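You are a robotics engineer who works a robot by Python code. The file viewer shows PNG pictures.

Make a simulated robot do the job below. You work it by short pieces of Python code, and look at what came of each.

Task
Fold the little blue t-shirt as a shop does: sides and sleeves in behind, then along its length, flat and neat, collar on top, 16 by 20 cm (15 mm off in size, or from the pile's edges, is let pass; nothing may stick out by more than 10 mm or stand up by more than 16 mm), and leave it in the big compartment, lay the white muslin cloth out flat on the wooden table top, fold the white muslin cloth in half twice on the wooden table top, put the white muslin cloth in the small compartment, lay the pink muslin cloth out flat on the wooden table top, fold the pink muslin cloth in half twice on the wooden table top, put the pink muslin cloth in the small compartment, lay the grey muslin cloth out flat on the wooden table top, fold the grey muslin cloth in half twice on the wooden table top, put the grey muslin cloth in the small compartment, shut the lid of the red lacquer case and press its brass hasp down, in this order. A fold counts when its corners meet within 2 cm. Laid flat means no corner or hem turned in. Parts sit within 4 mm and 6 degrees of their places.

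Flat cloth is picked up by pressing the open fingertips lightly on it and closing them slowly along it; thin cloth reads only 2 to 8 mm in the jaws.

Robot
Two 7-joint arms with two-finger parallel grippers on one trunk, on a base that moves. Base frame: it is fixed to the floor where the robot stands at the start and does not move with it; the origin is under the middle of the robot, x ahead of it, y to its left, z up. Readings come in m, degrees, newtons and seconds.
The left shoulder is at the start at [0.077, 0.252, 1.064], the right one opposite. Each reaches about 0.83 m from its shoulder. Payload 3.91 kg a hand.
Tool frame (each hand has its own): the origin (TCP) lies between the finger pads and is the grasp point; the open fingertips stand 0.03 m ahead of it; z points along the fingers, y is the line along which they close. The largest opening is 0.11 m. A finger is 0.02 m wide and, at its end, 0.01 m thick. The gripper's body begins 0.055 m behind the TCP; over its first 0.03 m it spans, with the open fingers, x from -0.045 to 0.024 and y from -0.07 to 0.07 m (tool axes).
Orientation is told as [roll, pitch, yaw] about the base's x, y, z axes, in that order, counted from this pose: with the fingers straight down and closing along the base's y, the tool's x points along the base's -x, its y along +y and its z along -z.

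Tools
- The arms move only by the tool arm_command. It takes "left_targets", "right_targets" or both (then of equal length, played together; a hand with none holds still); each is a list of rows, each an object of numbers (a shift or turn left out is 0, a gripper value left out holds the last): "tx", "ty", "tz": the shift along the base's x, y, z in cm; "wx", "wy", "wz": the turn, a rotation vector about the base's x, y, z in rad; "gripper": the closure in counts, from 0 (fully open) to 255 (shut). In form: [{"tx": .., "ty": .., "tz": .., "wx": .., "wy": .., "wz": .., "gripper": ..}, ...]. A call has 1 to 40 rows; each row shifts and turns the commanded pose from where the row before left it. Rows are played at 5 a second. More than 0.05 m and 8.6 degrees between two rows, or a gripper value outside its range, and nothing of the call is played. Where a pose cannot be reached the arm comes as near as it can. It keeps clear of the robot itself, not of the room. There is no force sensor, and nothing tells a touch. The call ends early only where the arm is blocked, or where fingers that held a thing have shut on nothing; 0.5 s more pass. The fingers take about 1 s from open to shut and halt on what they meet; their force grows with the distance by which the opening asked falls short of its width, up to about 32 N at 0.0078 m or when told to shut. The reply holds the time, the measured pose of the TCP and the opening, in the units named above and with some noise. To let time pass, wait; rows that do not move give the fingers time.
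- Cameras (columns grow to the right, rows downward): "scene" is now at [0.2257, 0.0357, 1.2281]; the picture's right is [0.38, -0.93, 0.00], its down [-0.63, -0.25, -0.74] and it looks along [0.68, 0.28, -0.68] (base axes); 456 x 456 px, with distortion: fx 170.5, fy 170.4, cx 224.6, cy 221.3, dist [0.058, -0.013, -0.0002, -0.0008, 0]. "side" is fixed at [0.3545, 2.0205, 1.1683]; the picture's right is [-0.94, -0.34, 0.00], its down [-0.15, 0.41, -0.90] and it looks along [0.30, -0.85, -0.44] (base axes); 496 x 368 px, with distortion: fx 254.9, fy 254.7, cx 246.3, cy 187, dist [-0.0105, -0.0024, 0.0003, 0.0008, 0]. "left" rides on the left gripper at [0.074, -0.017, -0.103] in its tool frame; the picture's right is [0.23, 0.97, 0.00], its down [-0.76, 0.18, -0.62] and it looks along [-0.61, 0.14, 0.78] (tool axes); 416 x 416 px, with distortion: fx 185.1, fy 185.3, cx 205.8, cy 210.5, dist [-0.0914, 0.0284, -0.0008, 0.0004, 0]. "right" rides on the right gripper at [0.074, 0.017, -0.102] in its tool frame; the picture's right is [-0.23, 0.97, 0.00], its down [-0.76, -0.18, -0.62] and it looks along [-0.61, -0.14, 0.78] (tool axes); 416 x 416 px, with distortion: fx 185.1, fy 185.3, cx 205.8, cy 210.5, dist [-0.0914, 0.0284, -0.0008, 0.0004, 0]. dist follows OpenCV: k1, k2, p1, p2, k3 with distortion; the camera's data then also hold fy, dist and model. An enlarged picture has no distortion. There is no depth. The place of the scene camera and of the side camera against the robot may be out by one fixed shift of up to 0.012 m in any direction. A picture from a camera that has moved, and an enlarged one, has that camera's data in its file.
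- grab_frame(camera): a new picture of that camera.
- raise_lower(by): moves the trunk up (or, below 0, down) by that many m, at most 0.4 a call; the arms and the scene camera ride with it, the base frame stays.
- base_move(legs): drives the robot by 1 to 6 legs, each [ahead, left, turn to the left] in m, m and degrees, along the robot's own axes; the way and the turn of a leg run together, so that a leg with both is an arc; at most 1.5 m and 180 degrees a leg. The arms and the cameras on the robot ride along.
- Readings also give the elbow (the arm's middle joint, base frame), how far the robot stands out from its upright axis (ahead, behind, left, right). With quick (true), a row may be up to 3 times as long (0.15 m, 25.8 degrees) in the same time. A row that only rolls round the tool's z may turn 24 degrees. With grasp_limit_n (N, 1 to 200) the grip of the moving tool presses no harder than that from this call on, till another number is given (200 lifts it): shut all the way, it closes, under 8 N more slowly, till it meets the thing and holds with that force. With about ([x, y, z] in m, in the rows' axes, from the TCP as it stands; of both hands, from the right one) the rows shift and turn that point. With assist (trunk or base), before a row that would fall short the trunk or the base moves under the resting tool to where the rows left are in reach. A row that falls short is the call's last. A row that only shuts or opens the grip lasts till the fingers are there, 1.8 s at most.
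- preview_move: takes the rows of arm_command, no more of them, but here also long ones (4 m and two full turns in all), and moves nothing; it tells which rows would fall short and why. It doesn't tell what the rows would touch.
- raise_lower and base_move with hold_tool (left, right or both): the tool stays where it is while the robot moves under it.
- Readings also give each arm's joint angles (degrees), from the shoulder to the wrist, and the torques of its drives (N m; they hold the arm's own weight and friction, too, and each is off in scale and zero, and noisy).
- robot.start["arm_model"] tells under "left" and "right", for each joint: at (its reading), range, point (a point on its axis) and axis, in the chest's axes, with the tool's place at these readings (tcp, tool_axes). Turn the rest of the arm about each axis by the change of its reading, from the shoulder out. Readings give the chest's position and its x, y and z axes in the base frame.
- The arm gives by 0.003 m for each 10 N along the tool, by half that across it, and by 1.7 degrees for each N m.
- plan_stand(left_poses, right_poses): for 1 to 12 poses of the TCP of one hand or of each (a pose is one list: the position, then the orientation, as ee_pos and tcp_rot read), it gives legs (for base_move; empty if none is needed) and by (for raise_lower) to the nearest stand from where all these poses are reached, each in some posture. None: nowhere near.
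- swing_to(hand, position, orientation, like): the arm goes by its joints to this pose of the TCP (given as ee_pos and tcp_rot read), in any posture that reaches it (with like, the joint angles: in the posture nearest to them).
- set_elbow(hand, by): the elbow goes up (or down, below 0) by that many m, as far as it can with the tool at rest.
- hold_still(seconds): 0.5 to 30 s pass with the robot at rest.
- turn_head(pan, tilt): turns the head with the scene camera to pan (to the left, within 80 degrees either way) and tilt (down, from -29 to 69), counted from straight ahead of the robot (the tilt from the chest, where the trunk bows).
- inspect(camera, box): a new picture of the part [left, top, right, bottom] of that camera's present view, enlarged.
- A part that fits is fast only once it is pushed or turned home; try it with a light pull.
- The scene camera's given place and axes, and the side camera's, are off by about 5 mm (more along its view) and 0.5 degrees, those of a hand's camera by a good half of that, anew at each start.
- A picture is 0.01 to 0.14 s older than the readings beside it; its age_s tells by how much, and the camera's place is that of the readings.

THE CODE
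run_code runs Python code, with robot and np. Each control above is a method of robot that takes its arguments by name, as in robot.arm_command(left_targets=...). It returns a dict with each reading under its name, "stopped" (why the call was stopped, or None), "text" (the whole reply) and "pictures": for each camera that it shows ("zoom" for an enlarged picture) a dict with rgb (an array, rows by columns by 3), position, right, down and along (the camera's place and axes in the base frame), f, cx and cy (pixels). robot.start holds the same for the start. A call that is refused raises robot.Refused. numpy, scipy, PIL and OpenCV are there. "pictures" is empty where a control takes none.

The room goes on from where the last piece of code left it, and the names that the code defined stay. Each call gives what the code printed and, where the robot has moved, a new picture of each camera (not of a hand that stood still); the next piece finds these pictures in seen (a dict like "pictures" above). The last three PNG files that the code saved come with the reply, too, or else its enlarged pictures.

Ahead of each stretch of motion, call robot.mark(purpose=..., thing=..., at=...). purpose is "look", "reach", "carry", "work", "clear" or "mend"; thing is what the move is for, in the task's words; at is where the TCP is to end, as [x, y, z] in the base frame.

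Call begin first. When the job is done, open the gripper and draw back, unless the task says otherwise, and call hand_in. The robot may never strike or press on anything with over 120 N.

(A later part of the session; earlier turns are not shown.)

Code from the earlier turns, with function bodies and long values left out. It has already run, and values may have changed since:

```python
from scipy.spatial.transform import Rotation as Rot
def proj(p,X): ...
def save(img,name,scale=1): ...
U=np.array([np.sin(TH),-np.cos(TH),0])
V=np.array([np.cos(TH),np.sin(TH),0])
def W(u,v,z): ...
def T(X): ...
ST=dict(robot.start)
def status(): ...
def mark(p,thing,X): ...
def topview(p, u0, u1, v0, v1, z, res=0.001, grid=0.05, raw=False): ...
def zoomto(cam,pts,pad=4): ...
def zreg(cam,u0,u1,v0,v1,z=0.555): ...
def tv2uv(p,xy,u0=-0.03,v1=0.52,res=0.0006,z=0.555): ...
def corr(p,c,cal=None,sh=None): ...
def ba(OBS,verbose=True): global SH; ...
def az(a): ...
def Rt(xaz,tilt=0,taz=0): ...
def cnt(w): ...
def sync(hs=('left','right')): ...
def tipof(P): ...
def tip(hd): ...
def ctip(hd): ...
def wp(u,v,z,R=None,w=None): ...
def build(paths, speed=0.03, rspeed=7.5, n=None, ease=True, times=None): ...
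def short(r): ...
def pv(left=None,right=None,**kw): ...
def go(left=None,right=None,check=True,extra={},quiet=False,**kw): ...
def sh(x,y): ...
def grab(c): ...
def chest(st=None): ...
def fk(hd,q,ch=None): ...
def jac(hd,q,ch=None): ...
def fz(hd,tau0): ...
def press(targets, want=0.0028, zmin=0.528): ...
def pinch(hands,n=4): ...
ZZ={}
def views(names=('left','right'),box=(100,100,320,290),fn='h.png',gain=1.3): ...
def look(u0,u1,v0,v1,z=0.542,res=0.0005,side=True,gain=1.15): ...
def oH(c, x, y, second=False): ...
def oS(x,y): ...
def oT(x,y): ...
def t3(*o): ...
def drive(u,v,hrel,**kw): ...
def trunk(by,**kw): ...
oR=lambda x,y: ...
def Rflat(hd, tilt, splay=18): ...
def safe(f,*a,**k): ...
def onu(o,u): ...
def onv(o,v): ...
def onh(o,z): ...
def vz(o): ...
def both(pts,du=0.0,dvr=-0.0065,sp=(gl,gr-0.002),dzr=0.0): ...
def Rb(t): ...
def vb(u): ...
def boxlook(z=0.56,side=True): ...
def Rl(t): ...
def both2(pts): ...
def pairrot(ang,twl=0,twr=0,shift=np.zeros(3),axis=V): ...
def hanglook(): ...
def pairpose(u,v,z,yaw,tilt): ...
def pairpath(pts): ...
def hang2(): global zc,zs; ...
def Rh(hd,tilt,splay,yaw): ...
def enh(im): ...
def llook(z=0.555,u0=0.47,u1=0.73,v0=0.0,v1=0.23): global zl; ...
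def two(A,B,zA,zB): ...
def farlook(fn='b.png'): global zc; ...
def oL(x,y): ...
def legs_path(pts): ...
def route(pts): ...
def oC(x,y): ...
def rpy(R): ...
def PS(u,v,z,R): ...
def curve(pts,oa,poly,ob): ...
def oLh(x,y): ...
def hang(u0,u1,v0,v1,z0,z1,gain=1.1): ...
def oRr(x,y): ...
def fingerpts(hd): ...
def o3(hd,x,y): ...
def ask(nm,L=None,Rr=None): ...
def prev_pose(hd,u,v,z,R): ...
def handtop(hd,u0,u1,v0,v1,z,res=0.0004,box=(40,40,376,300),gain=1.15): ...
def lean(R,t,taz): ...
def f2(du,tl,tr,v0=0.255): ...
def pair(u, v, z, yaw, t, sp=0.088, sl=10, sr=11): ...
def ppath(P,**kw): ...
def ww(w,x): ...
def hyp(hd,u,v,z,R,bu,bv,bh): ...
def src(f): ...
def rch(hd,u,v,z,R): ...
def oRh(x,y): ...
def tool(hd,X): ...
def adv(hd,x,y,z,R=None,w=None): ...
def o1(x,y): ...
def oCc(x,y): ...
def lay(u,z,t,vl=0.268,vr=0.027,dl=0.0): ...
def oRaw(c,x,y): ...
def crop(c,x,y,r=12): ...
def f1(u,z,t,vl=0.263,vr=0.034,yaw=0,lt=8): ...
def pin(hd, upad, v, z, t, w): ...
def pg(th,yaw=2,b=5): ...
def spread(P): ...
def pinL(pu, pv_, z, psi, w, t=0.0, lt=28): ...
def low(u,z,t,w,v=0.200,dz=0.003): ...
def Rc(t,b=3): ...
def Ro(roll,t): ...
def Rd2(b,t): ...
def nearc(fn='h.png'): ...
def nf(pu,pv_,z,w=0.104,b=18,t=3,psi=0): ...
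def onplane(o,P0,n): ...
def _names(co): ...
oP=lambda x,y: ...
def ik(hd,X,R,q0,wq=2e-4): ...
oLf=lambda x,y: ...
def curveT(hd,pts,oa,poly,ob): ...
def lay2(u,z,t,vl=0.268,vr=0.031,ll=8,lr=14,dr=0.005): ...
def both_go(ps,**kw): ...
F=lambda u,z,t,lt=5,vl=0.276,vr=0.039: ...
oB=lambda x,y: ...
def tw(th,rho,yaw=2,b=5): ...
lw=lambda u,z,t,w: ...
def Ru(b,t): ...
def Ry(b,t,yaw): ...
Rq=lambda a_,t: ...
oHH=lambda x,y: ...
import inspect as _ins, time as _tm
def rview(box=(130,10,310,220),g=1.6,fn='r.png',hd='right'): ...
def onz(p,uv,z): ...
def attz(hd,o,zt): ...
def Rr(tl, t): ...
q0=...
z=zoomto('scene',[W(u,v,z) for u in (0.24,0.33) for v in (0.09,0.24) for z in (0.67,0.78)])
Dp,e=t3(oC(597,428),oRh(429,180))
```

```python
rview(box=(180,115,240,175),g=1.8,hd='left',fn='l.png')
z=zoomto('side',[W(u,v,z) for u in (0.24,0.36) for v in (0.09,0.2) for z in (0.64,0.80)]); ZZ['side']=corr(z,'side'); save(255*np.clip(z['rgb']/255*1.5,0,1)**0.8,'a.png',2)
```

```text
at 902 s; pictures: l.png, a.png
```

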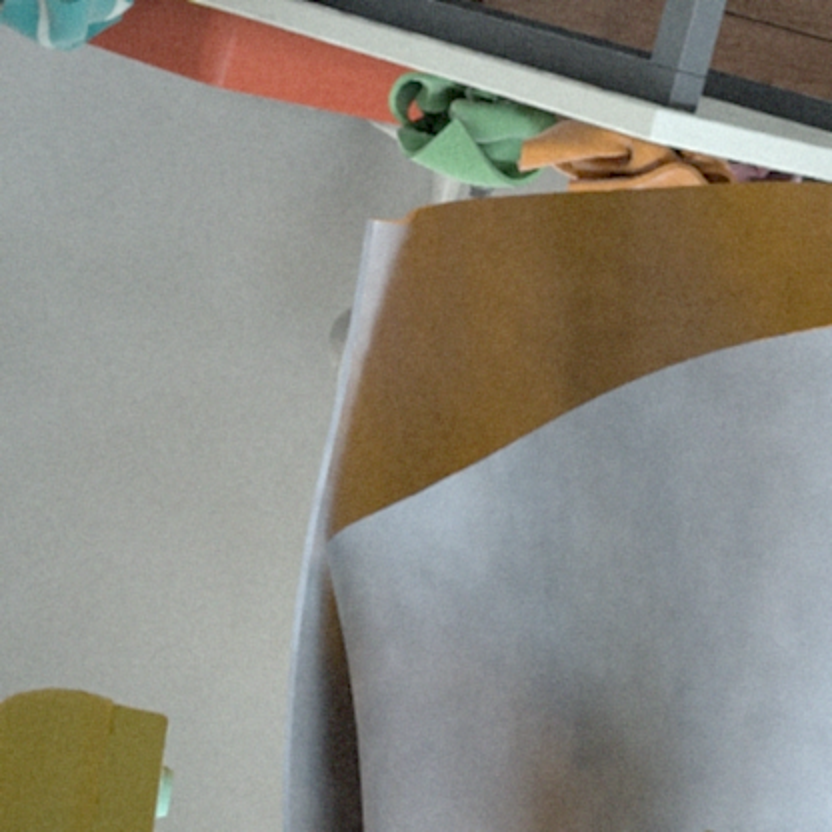

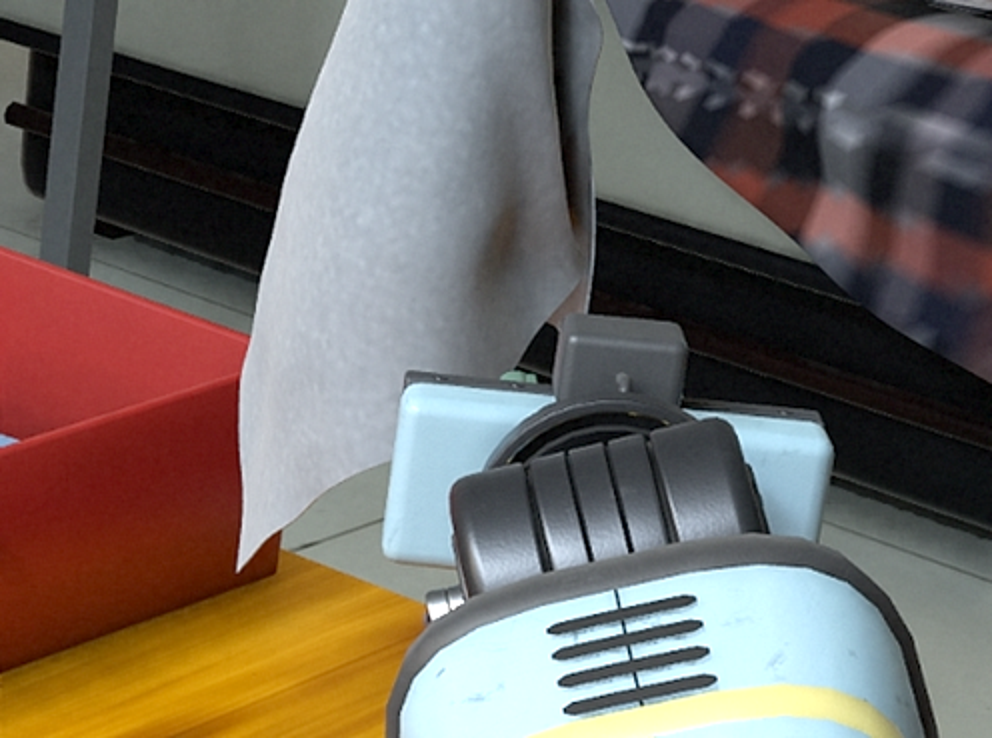

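```python
a=t3(oLh(371,221),oC(597,428)); b=t3(oLh(371,221),oRh(429,180)); print(a,b,tool('left',a[0]),tool('left',b[0]))
Dp=(a[0]+b[0])/2; tl=tool('left',Dp); print(tl)
for dz in (0,0.02,0.04): print(attz('left',oLh(395,221),tl[2]+dz),attz('left',oLh(412,212),tl[2]+dz))
mark('reach','grey muslin cloth',W(*Dp))
go(left=[adv('left',tl[0]-0.009,tl[1]+0.001,tl[2]-0.03,None,0.022)],n=8)
robot.hold_still(seconds=0.6)
rview(box=(160,115,270,225),g=1.8,hd='left',fn='l.png')
rview(box=(150,20,290,160),g=1.5)
z=zoomto('scene',[W(u,v,z) for u in (0.24,0.33) for v in (0.09,0.2) for z in (0.67,0.76)]); ZZ['scene']=corr(z,'scene'); save(255*np.clip(z['rgb']/255*1.5,0,1)**0.8,'b.png',2)
```

```text
(array([0.2872, 0.1277, 0.707 ]), array([0.3, 0.3])) (array([0.2902, 0.1239, 0.7074]), array([0.4, 0.4])) [ 0.0081 -0.0049  0.1188] [ 0.0069 -0.0047  0.1235]
[ 0.0075 -0.0048  0.1212]
[ 0.0079 -0.0022  0.1212] [ 0.0091 -0.0007  0.1212]
[ 0.0028 -0.0007  0.1412] [0.0041 0.0008 0.1412]
[-0.0023  0.0008  0.1612] [-0.0009  0.0024  0.1612]
left tip [0.2735 0.1487 0.7214] err mm [-0.0078 -0.312   0.8016] w 0.0213 rot err 0.14 rows 8
at 905 s; pictures: scene, left, side, l.png, r.png, b.png
```

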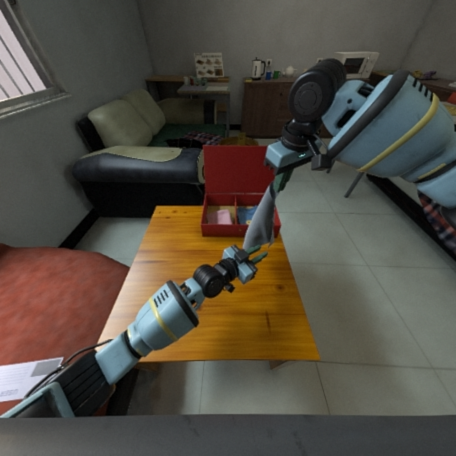

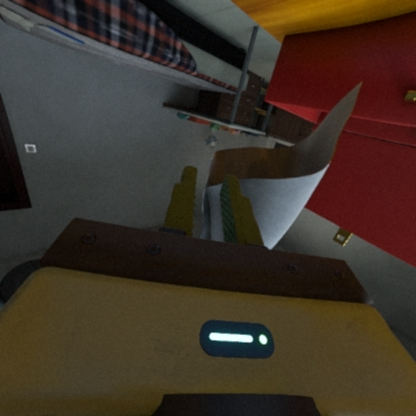

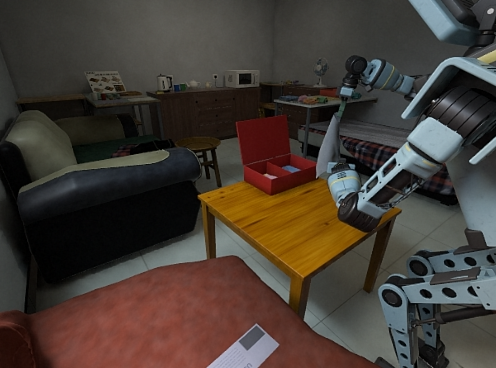

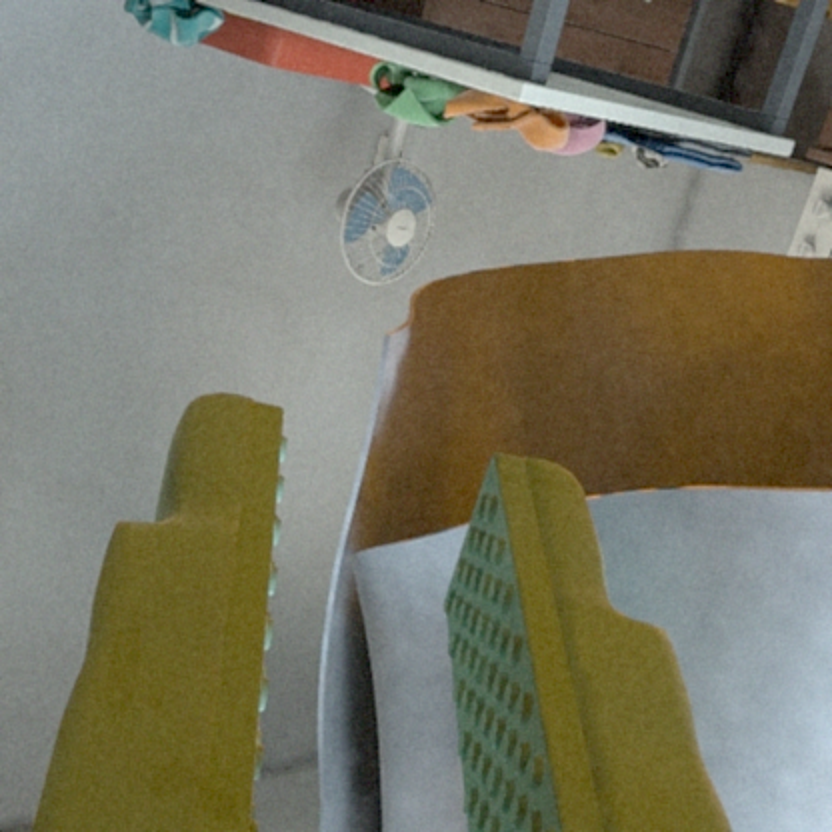

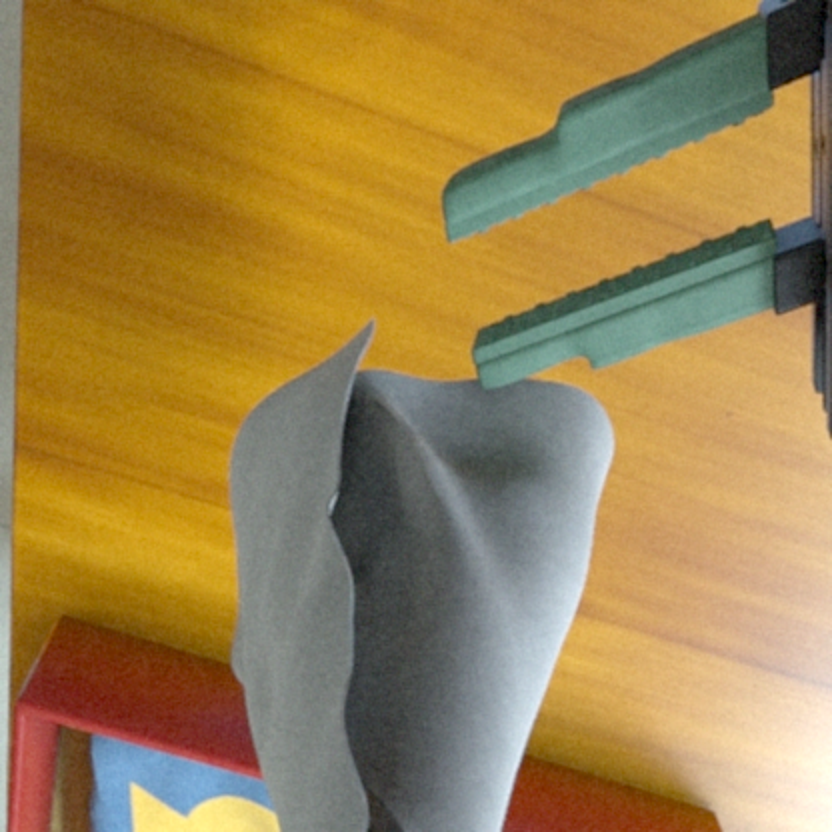

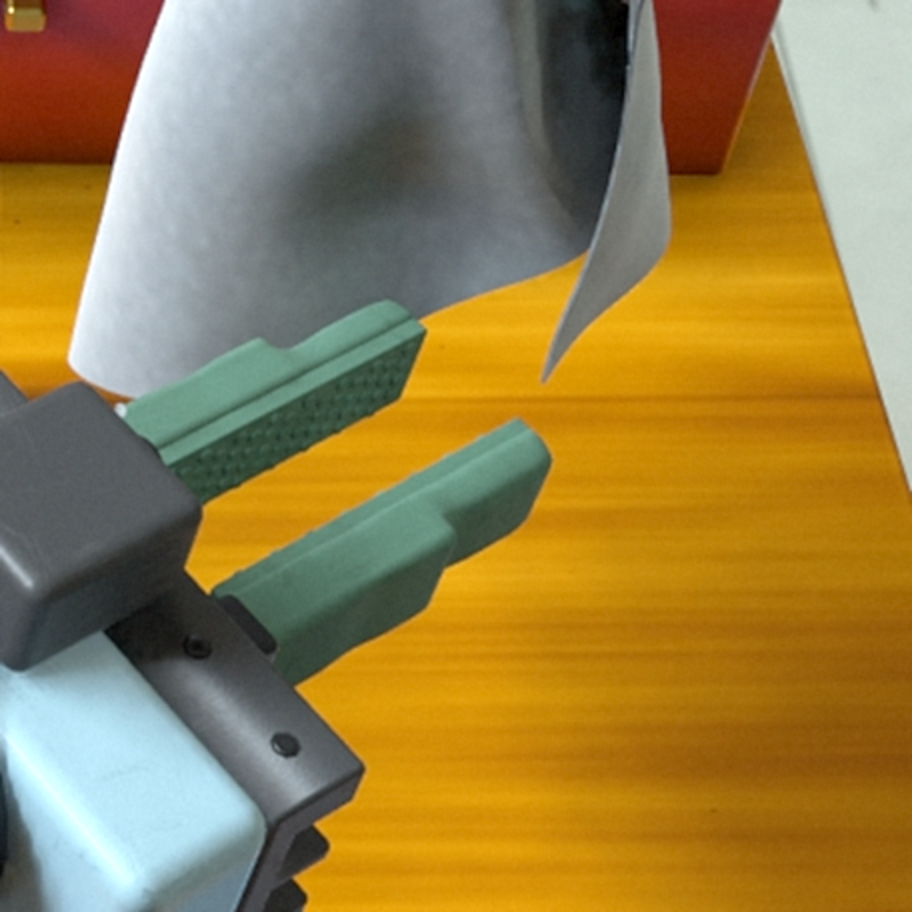

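```python
A=t3(oLh(386,337),oC(543,382))[0]; B=t3(oLh(386,337),oRh(374,320))[0]
print('D',tool('left',A),tool('left',B))
print('tips scene',tool('left',t3(oLh(497,456),oC(402,397))[0]),tool('left',t3(oLh(447,605),oC(425,330))[0]))
print('tips right',tool('left',t3(oLh(447,605),oRh(473,357))[0]))
```

```text
D [ 0.0093 -0.0011  0.0268] [ 0.0077 -0.0009  0.031 ]
tips scene [0.0099 0.0102 0.0002] [-0.0091  0.0101 -0.0011]
tips right [-0.012   0.0112  0.0035]
at 905 s; pictures: none, as the robot has not moved
```

```python
go(left=[adv('left',0.0,0.0,0.048,None,0.016)],n=6)
rview(box=(160,130,270,240),g=1.8,hd='left',fn='l.png')
pinch(['left'],4)
rview(box=(150,20,290,160),g=1.5)
z=zoomto('scene',[W(u,v,z) for u in (0.24,0.33) for v in (0.09,0.2) for z in (0.67,0.76)]); ZZ['scene']=corr(z,'scene'); save(255*np.clip(z['rgb']/255*1.5,0,1)**0.8,'b.png',2)
```

```text
left tip [0.301  0.1105 0.7133] err mm [0.372  0.2081 1.0369] w 0.0153 rot err 0.16 rows 6
left tip [0.3012 0.1108 0.7129] err mm [0.5723 0.4557 0.6367] w 0.0018 rot err 0.14 rows 4
at 910 s; pictures: scene, left, side, l.png, r.png, b.png
```

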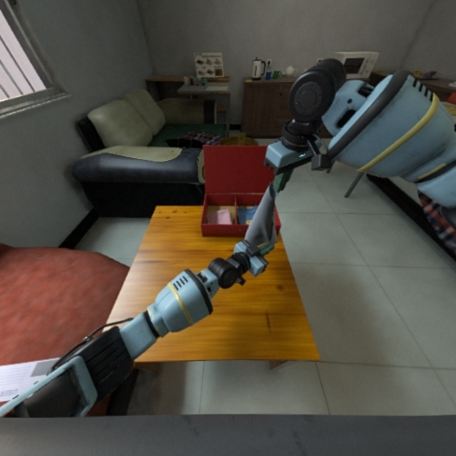

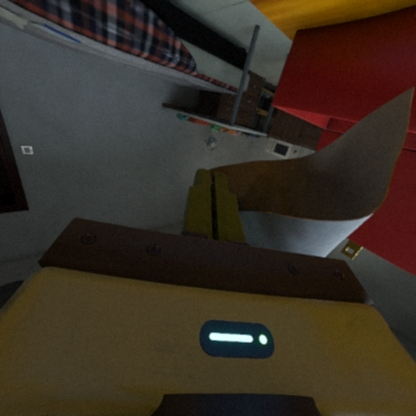

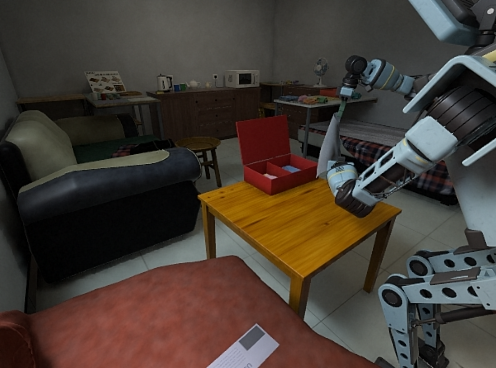

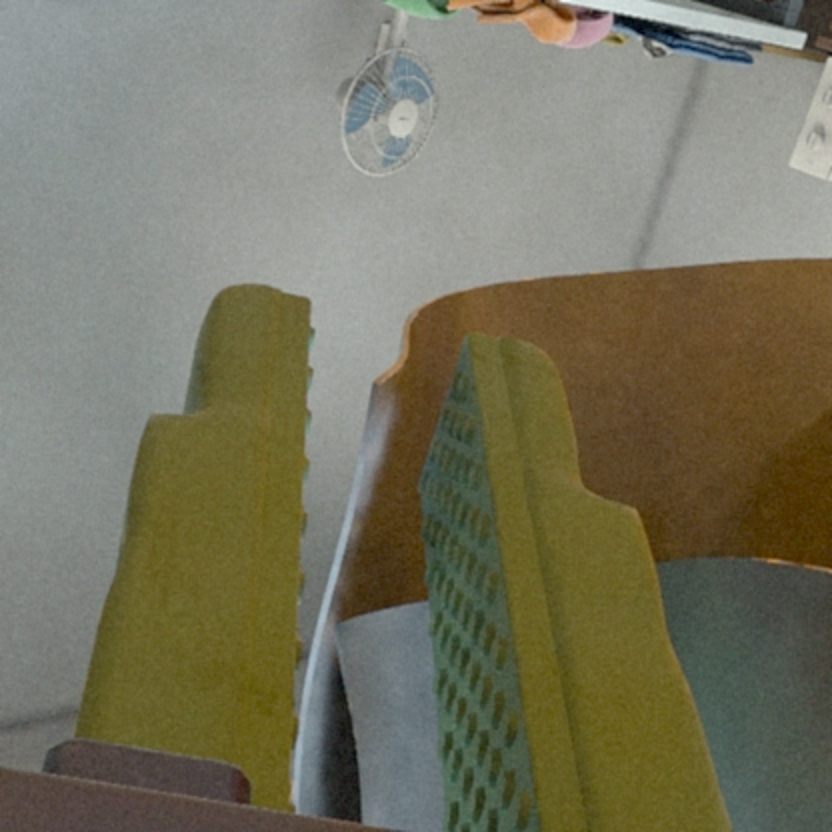

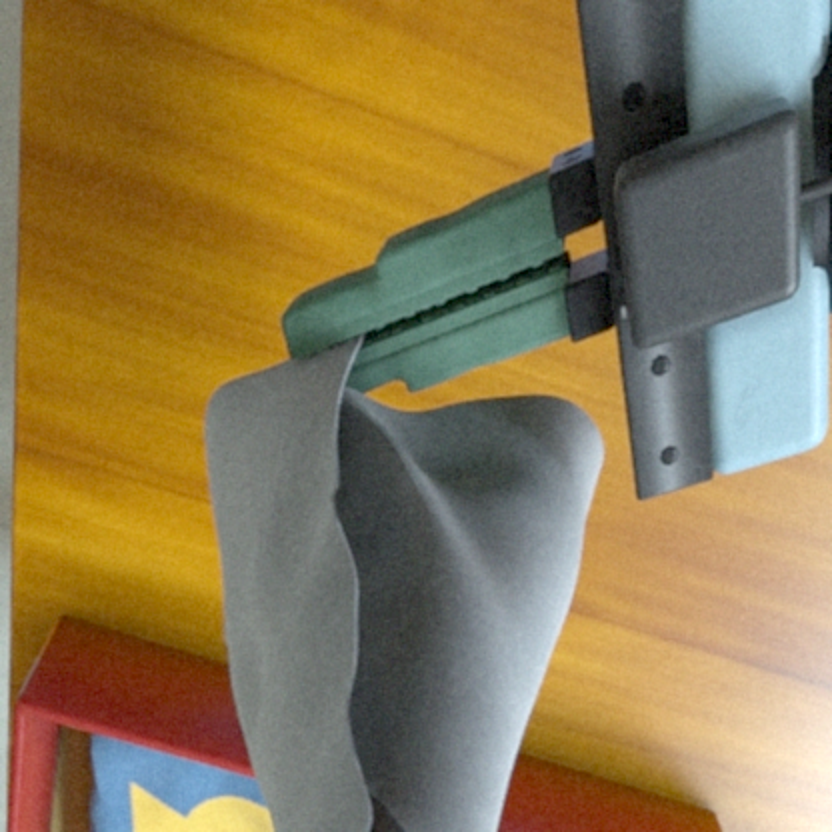

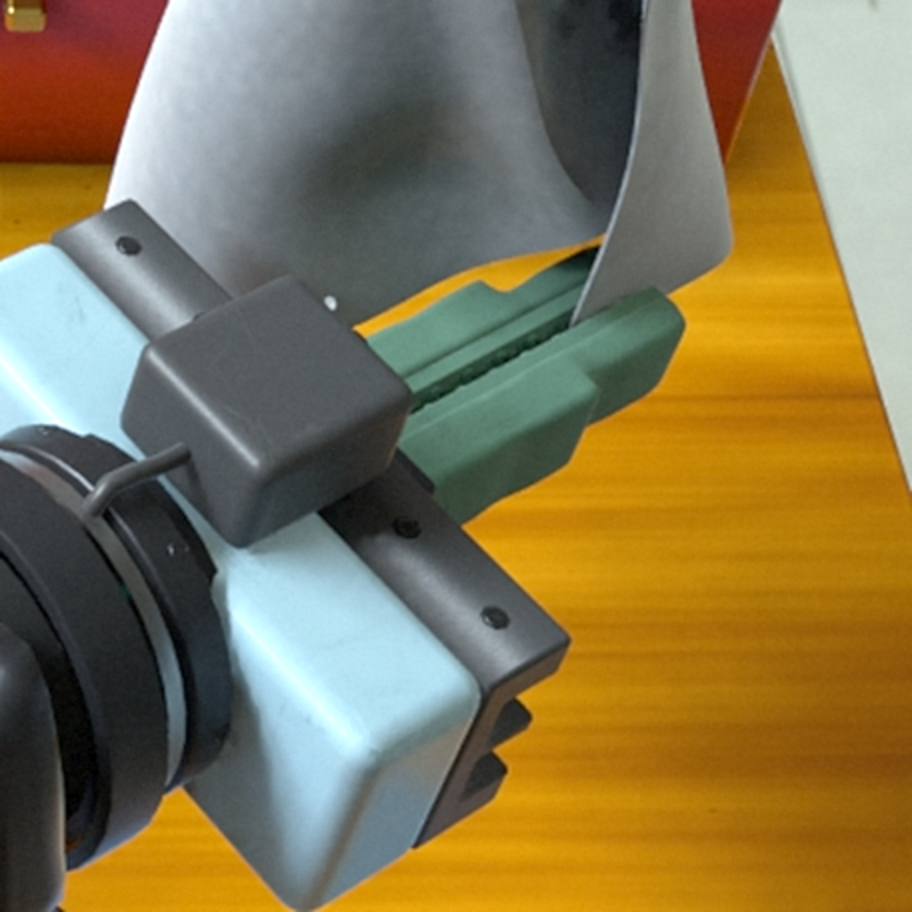

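```python
def Rr(tl,roll,hz=85):
    R=Rt(hz+90,tl,hz)
    for s in (1,-1):
        R2=R@Rot.from_rotvec([0,0,s*np.radians(roll)]).as_matrix()
        if R2[2,0]>=-1e-9: return R2
def body_pts(X,R,w=0.002):
    P=[]
    for x in(-0.045,0.024):
        for y in(-0.07,0.07):
            for zz in(-0.085,-0.115): P.append(T(W(*X)+R@np.array([x,y,zz])))
    F_=[T(W(*X)+R@np.array([x,s*(w/2+th),zz])) for x in(-0.01,0.01) for s in(-1,1) for th,zz in((0.01,0),(0.016,-0.028),(0.016,-0.08))]
    return np.array(P),np.array(F_)
q0=np.array(ST['right_joint angles'])
for X,R in [((0.32,0.10,0.915),Rt(195,22,60)),((0.32,0.065,0.875),Rr(45,15,75)),((0.325,0.042,0.835),Rr(65,45,78)),((0.33,0.042,0.795),Rr(66,50,78)),((0.285,0.043,0.742),Rr(67,48,80)),((0.195,0.044,0.658),Rr(68,40,84)),((0.13,0.045,0.598),Rr(68,28,87)),((0.103,0.045,0.57),Rr(68,16,89)),((0.085,0.045,0.554),Rr(68,8,90))]:
    r=ik('right',W(*X),R,q0); q0=r[0]; B,Fg=body_pts(X,R)
    i=B[:,2].argmin(); print(X,r[0],r[1],'body low',B[i].round(3),'max v of low pts',B[B[:,2]<0.56][:,1].max().round(3) if (B[:,2]<0.56).any() else None,'finger low',Fg[:,2].min().round(4))
```

```text
(0.32, 0.1, 0.915) [108.  37. -59.  90.  83. -90.  33.] 0.0 body low [0.301 0.003 0.969] max v of low pts None finger low 0.9094
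(0.32, 0.065, 0.875) [ 92.  47. -49.  87. 100. -74.  59.] 0.0 body low [ 0.314 -0.054  0.879] max v of low pts None finger low 0.8657
(0.325, 0.042, 0.835) [ 79.  46. -40.  75. 119. -69.  63.] 0.0 body low [ 0.285 -0.063  0.797] max v of low pts None finger low 0.8215
(0.33, 0.042, 0.795) [ 77.  43. -41.  69. 120. -69.  61.] 0.0 body low [ 0.283 -0.06   0.757] max v of low pts None finger low 0.7815
(0.285, 0.043, 0.742) [ 67.  45. -39.  73. 122. -67.  52.] 0.0 body low [ 0.244 -0.061  0.701] max v of low pts None finger low 0.7284
(0.195, 0.044, 0.658) [ 51.  47. -36.  78. 124. -65.  32.] 0.0 body low [ 0.173 -0.064  0.613] max v of low pts None finger low 0.6442
(0.13, 0.045, 0.598) [ 42.  45. -34.  77. 123. -66.  10.] 0.0 body low [ 0.131 -0.065  0.553] max v of low pts -0.065 finger low 0.5846
(0.103, 0.045, 0.57) [ 39.  43. -33.  74. 121. -68.  -6.] 0.0 body low [ 0.125 -0.064  0.528] max v of low pts -0.056 finger low 0.5576
(0.085, 0.045, 0.554) [ 37.  42. -32.  73. 120. -69. -17.] 0.0 body low [ 0.12  -0.062  0.516] max v of low pts -0.059 finger low 0.5426
at 910 s; pictures: none, as the robot has not moved
```

```python
mark('work','grey muslin cloth',W(0.33,0.263,0.835))
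ps=[(wp(0.297,0.185,0.725,Rt(115,68,295)),wp(0.322,0.10,0.915,Rt(195,22,60))),
    (wp(0.31,0.245,0.77,Rt(100,42,282)),wp(0.322,0.065,0.875,Rr(45,15,75))),
    (wp(0.33,0.263,0.833,Rt(90,16,270)),wp(0.325,0.042,0.838,Rr(65,48,78)))]
both_go(ps,n=24)
robot.hold_still(seconds=1.0)
hang(0.25,0.42,0.0,0.32,0.55,0.90,gain=1.4)
```

```text
left tip [0.3299 0.263  0.8339] err mm [-0.0988  0.0441  0.8912] w 0.0018 rot err 0.22 rows 24
right tip [0.326  0.0416 0.8381] err mm [ 0.9616 -0.3869  0.1002] w 0.0018 rot err 0.33 rows 24
at 917 s; pictures: scene, right, left, side, b.png, a.png
```

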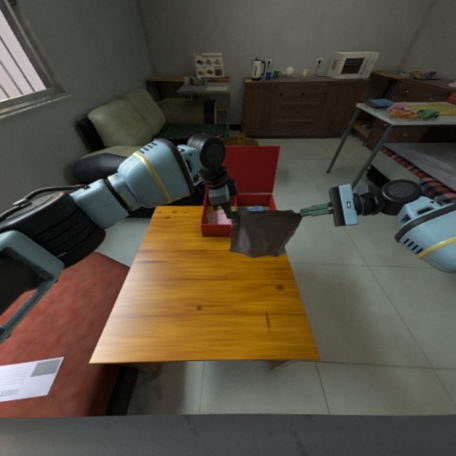

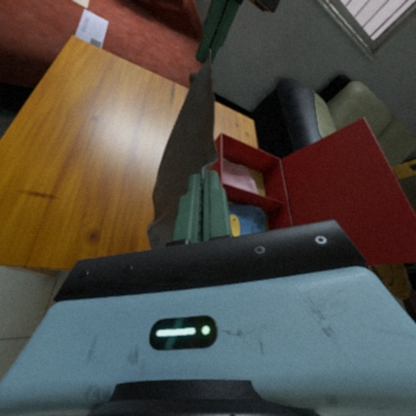

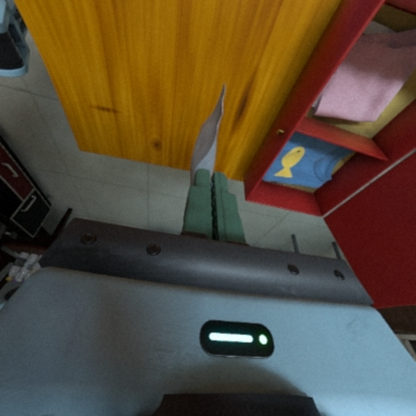

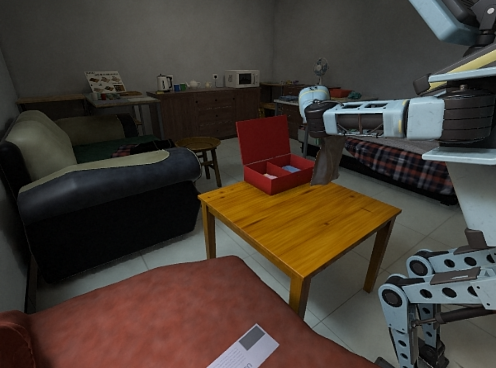

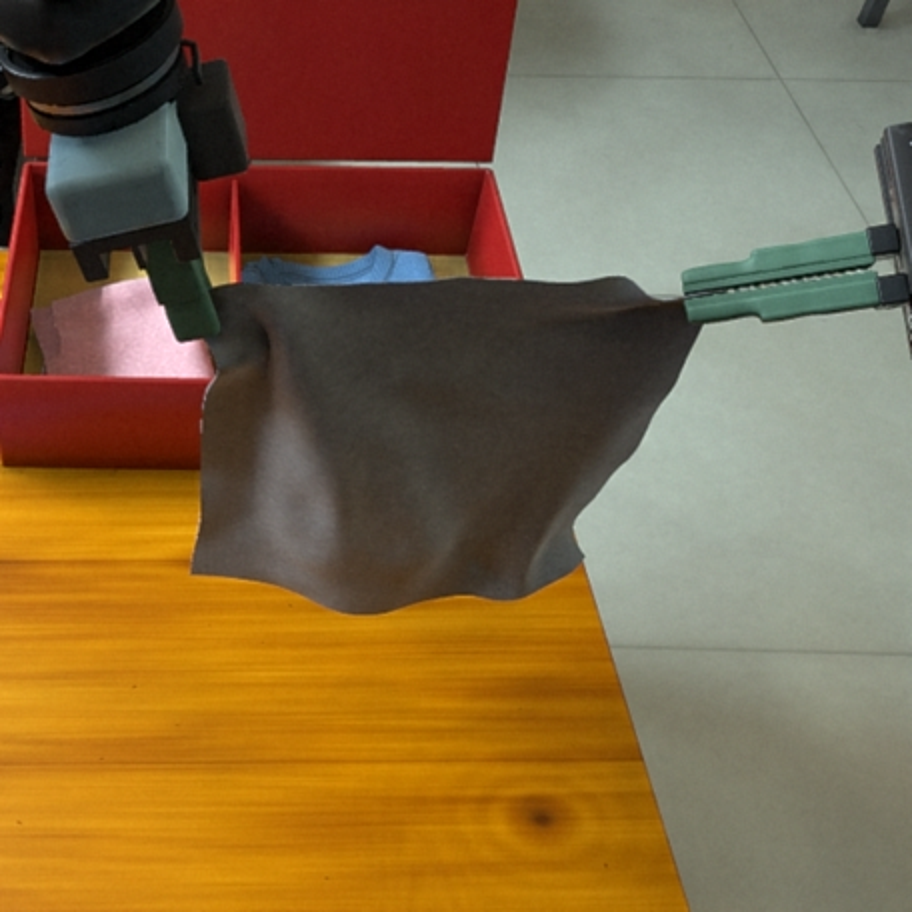

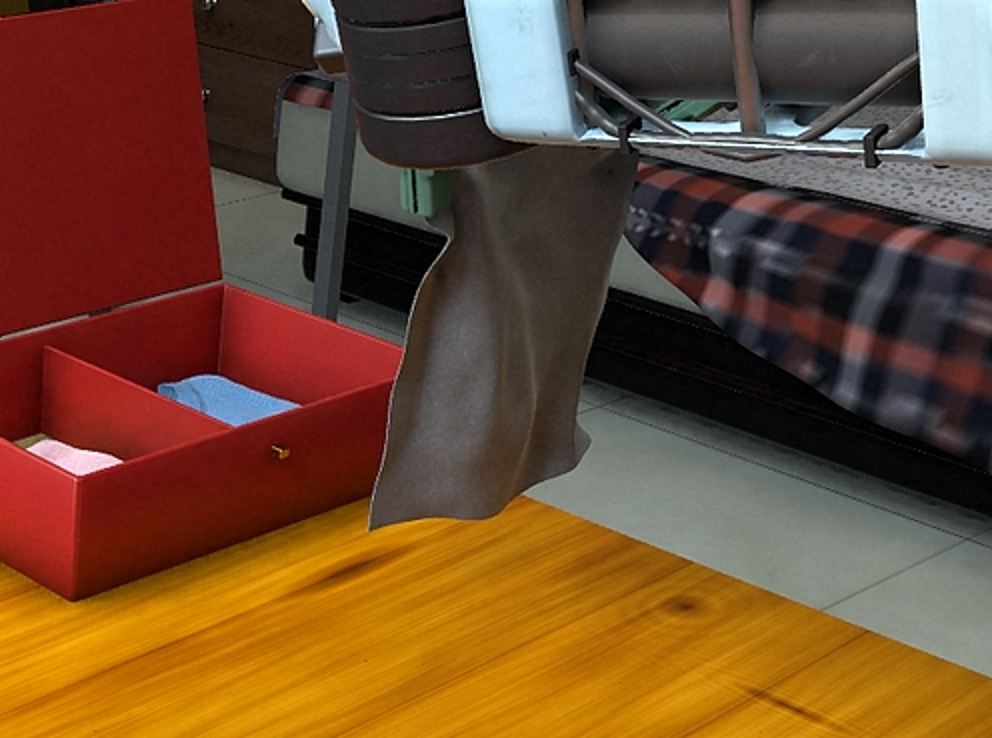

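```python
print(t3(oC(192,573),oS(369,530)),t3(oC(584,557),oS(590,437)))
print('tips',onh(oC(200,338),0.83),onh(oC(685,297),0.845))
```

```text
(array([0.3442, 0.2602, 0.6064]), array([0.2, 0.2])) (array([0.3426, 0.0256, 0.6168]), array([4.3, 4.3]))
tips [0.3181 0.2607 0.83  ] [0.3284 0.0423 0.845 ]
at 917 s; pictures: none, as the robot has not moved
```

```python
def lay3(u,z,t,ur,zr,R,vl=0.268,vr=0.043,ll=13):
    return wp(u,vl,z+0.003,lean(Rt(90,ll,270),t,0)),wp(ur,vr,zr,R)
mark('work','grey muslin cloth',W(0.135,0.268,0.599))
ps=[lay3(0.34,0.787,12,0.332,0.789,Rr(66,50,78)),
    lay3(0.328,0.763,15,0.320,0.765,Rr(66,50,79)),
    lay3(0.29,0.733,20,0.281,0.735,Rr(67,48,80)),
    lay3(0.20,0.653,28,0.19,0.655,Rr(68,40,84)),
    lay3(0.135,0.596,35,0.124,0.597,Rr(68,28,87),ll=11)]
both_go(ps,n=26)
hang(0.08,0.40,0.0,0.32,0.54,0.62,gain=1.4)
```

```text
left tip [0.135  0.268  0.5998] err mm [0.0308 0.0089 0.8073] w 0.0018 rot err 0.29 rows 26
right tip [0.1242 0.0428 0.5962] err mm [ 0.1681 -0.1678 -0.8483] w 0.0018 rot err 0.29 rows 26
at 922 s; pictures: scene, right, left, side, b.png, a.png
```

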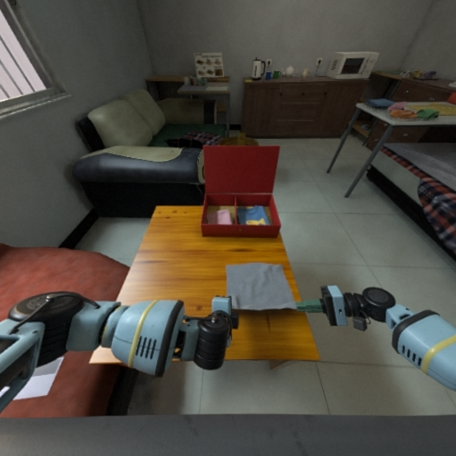

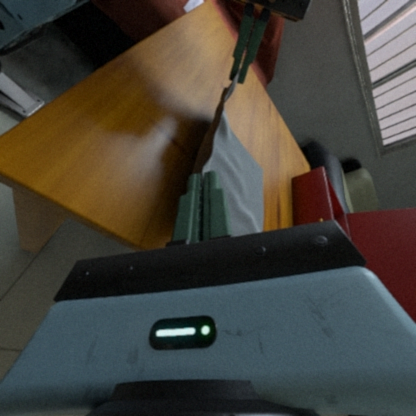

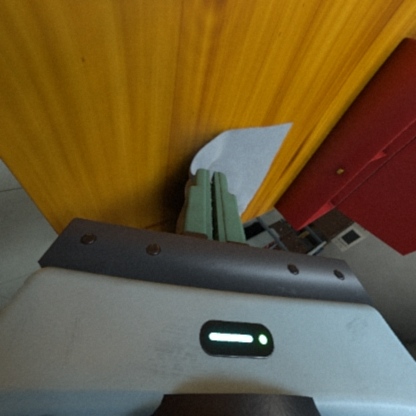

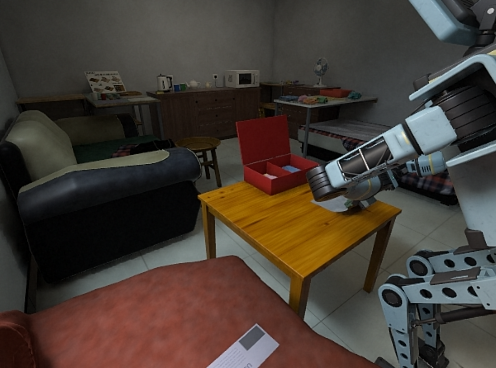

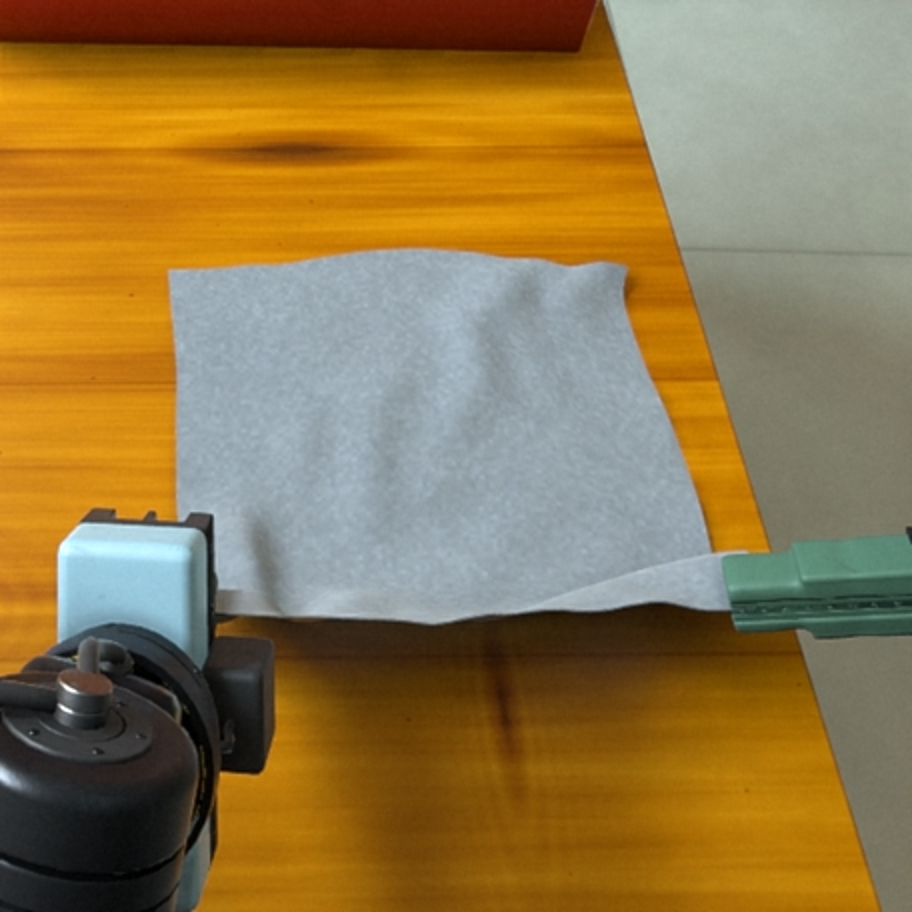

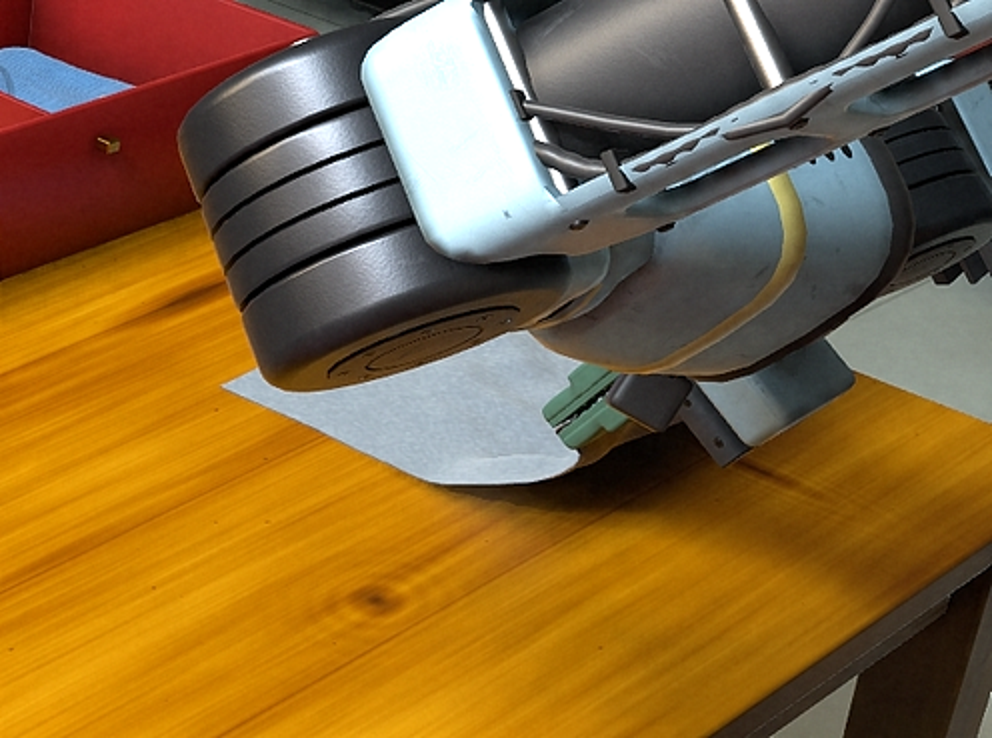

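```python
print(onh(oC(169,269),0.538),onh(oC(627,265),0.542),onh(oC(420,249),0.54))
ps=[lay3(0.109,0.568,40,0.098,0.57,Rr(68,16,89),vr=0.042,ll=10),
    lay3(0.092,0.553,44,0.080,0.554,Rr(68,8,90),vr=0.042,ll=9)]
both_go(ps,n=8)
hang(0.05,0.36,0.0,0.32,0.54,0.58,gain=1.4)
views(box=(130,100,300,270))
```

```text
[0.3223 0.275  0.538 ] [0.3219 0.0262 0.542 ] [0.3332 0.1368 0.54  ]
left tip [0.0918 0.268  0.5569] err mm [-0.1684  0.0157  0.9486] w 0.0018 rot err 0.28 rows 8
right tip [0.0806 0.042  0.5536] err mm [ 0.5799  0.0397 -0.4433] w 0.0018 rot err 0.22 rows 8
at 924 s; pictures: scene, right, left, side, b.png, a.png, h.png
```

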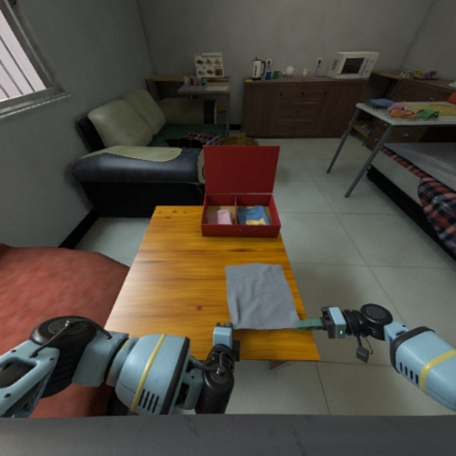

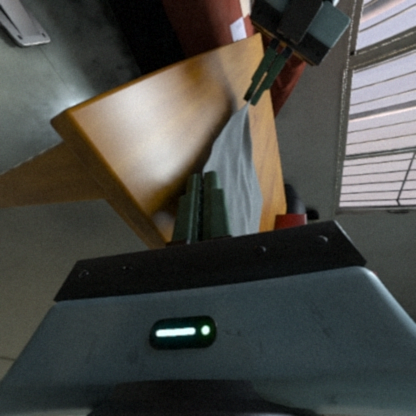

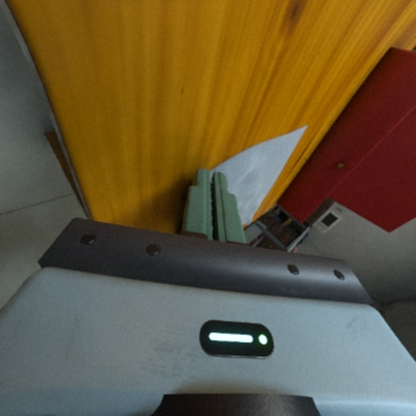

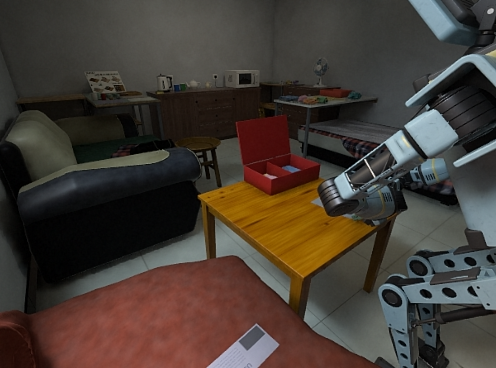

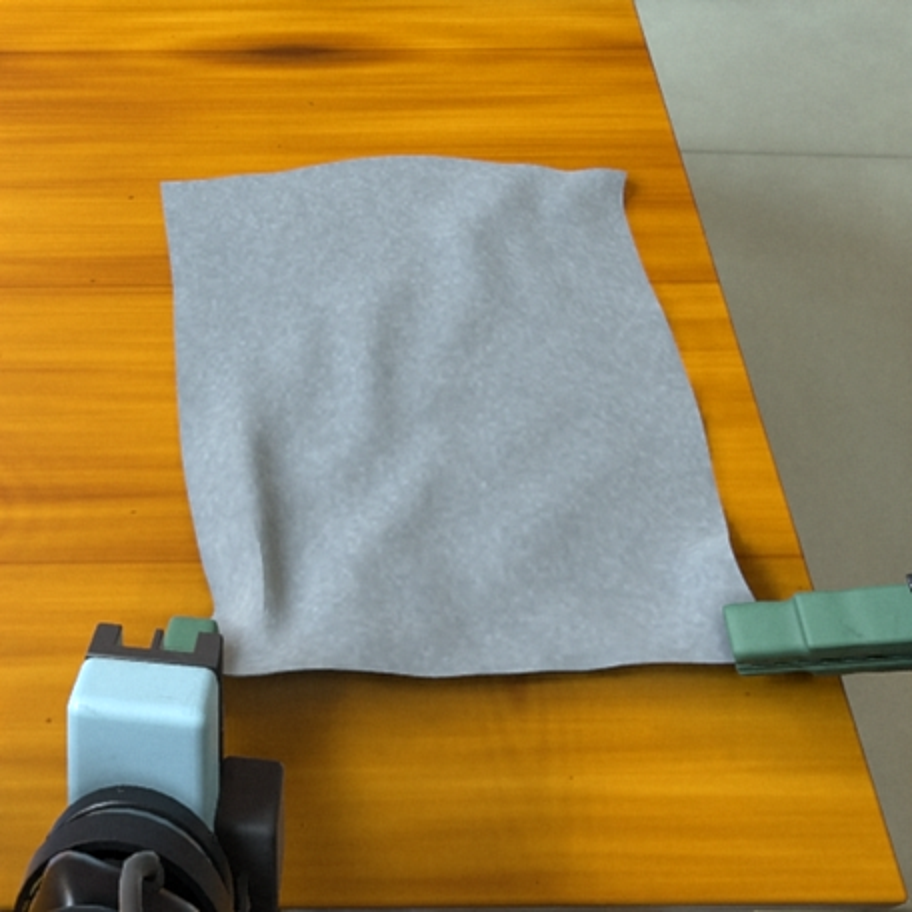

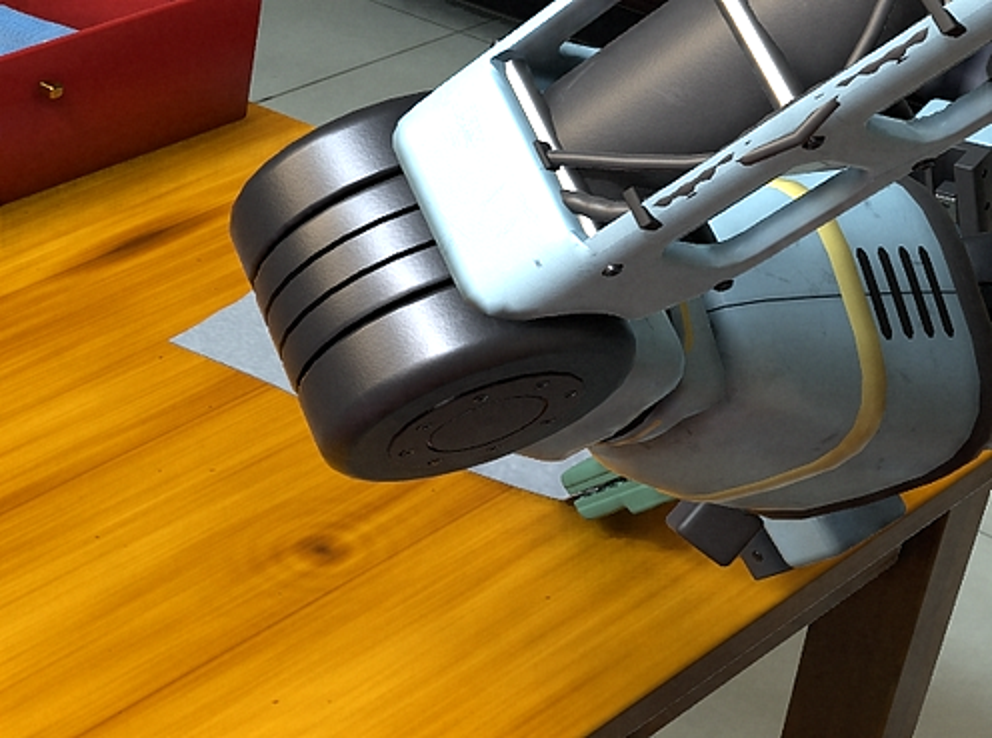

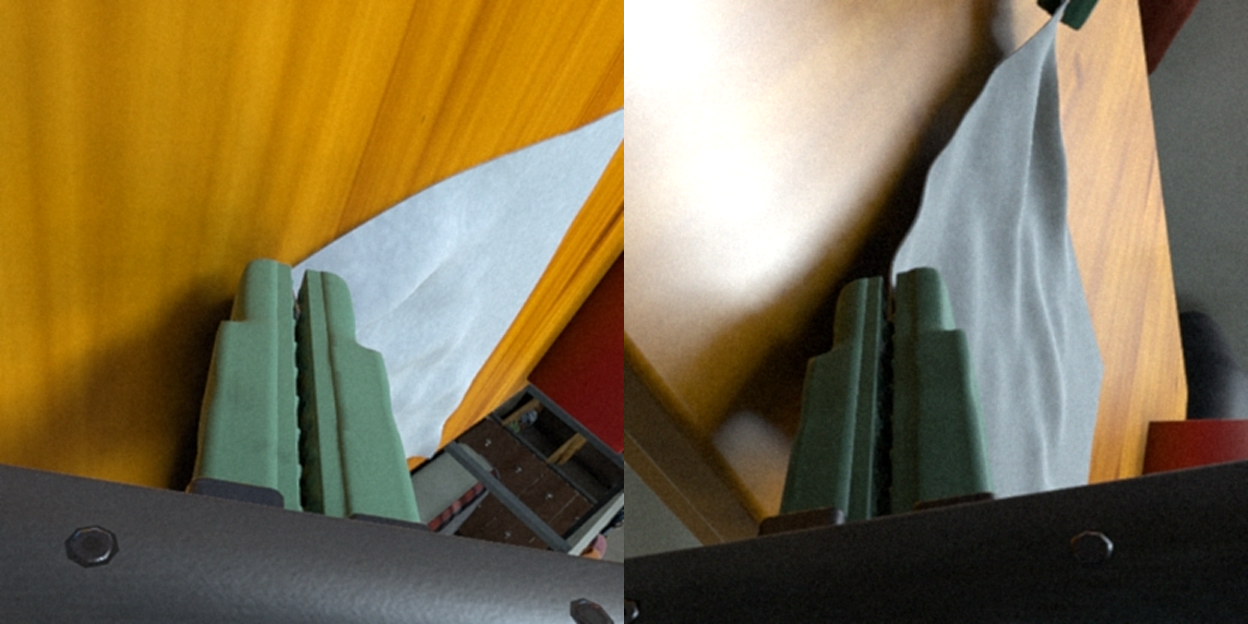

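```python
mark('clear','grey muslin cloth',W(0.19,0.325,0.62))
go(left=[(None,None,0.016)],right=[(None,None,0.014)],n=3,ease=False)
go(left=[adv('left',0,0,-0.032)],right=[adv('right',0,0,-0.04)],n=5)
mark('reach','grey muslin cloth',W(0.19,0.325,0.62))
both_go([(wp(0.105,0.305,0.61,lean(Rt(90,7,270),25,0),0.035),wp(0.105,-0.02,0.602,Rt(220,42,90),0.035)),
         (wp(0.19,0.325,0.62,Rt(90,5,270),0.05),wp(0.19,-0.01,0.62,Rt(270,2,90),0.05))],n=14)
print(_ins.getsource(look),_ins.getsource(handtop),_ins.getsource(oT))
look(0.03,0.37,-0.02,0.32,z=0.538)
```

```text
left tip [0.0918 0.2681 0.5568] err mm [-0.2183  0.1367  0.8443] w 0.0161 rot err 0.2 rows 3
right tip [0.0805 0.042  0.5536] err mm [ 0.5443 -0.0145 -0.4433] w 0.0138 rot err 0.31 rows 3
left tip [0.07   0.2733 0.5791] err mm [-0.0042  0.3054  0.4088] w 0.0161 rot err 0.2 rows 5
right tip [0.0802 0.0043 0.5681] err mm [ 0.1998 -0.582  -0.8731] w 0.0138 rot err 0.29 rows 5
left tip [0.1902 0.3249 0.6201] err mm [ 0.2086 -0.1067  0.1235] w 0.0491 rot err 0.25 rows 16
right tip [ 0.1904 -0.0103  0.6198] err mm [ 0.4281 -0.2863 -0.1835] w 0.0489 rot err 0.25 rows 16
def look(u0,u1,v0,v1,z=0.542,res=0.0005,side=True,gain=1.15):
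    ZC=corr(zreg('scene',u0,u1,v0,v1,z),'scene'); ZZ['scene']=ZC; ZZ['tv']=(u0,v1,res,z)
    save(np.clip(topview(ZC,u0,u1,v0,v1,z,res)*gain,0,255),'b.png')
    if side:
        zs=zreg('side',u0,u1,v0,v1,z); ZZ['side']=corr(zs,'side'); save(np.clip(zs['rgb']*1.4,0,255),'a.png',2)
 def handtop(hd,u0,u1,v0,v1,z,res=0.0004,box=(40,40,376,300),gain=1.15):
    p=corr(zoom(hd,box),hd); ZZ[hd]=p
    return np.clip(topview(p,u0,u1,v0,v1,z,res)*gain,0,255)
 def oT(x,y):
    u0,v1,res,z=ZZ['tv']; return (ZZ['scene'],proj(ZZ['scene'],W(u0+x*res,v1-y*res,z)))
at 930 s; pictures: scene, right, left, side, b.png, a.png
```

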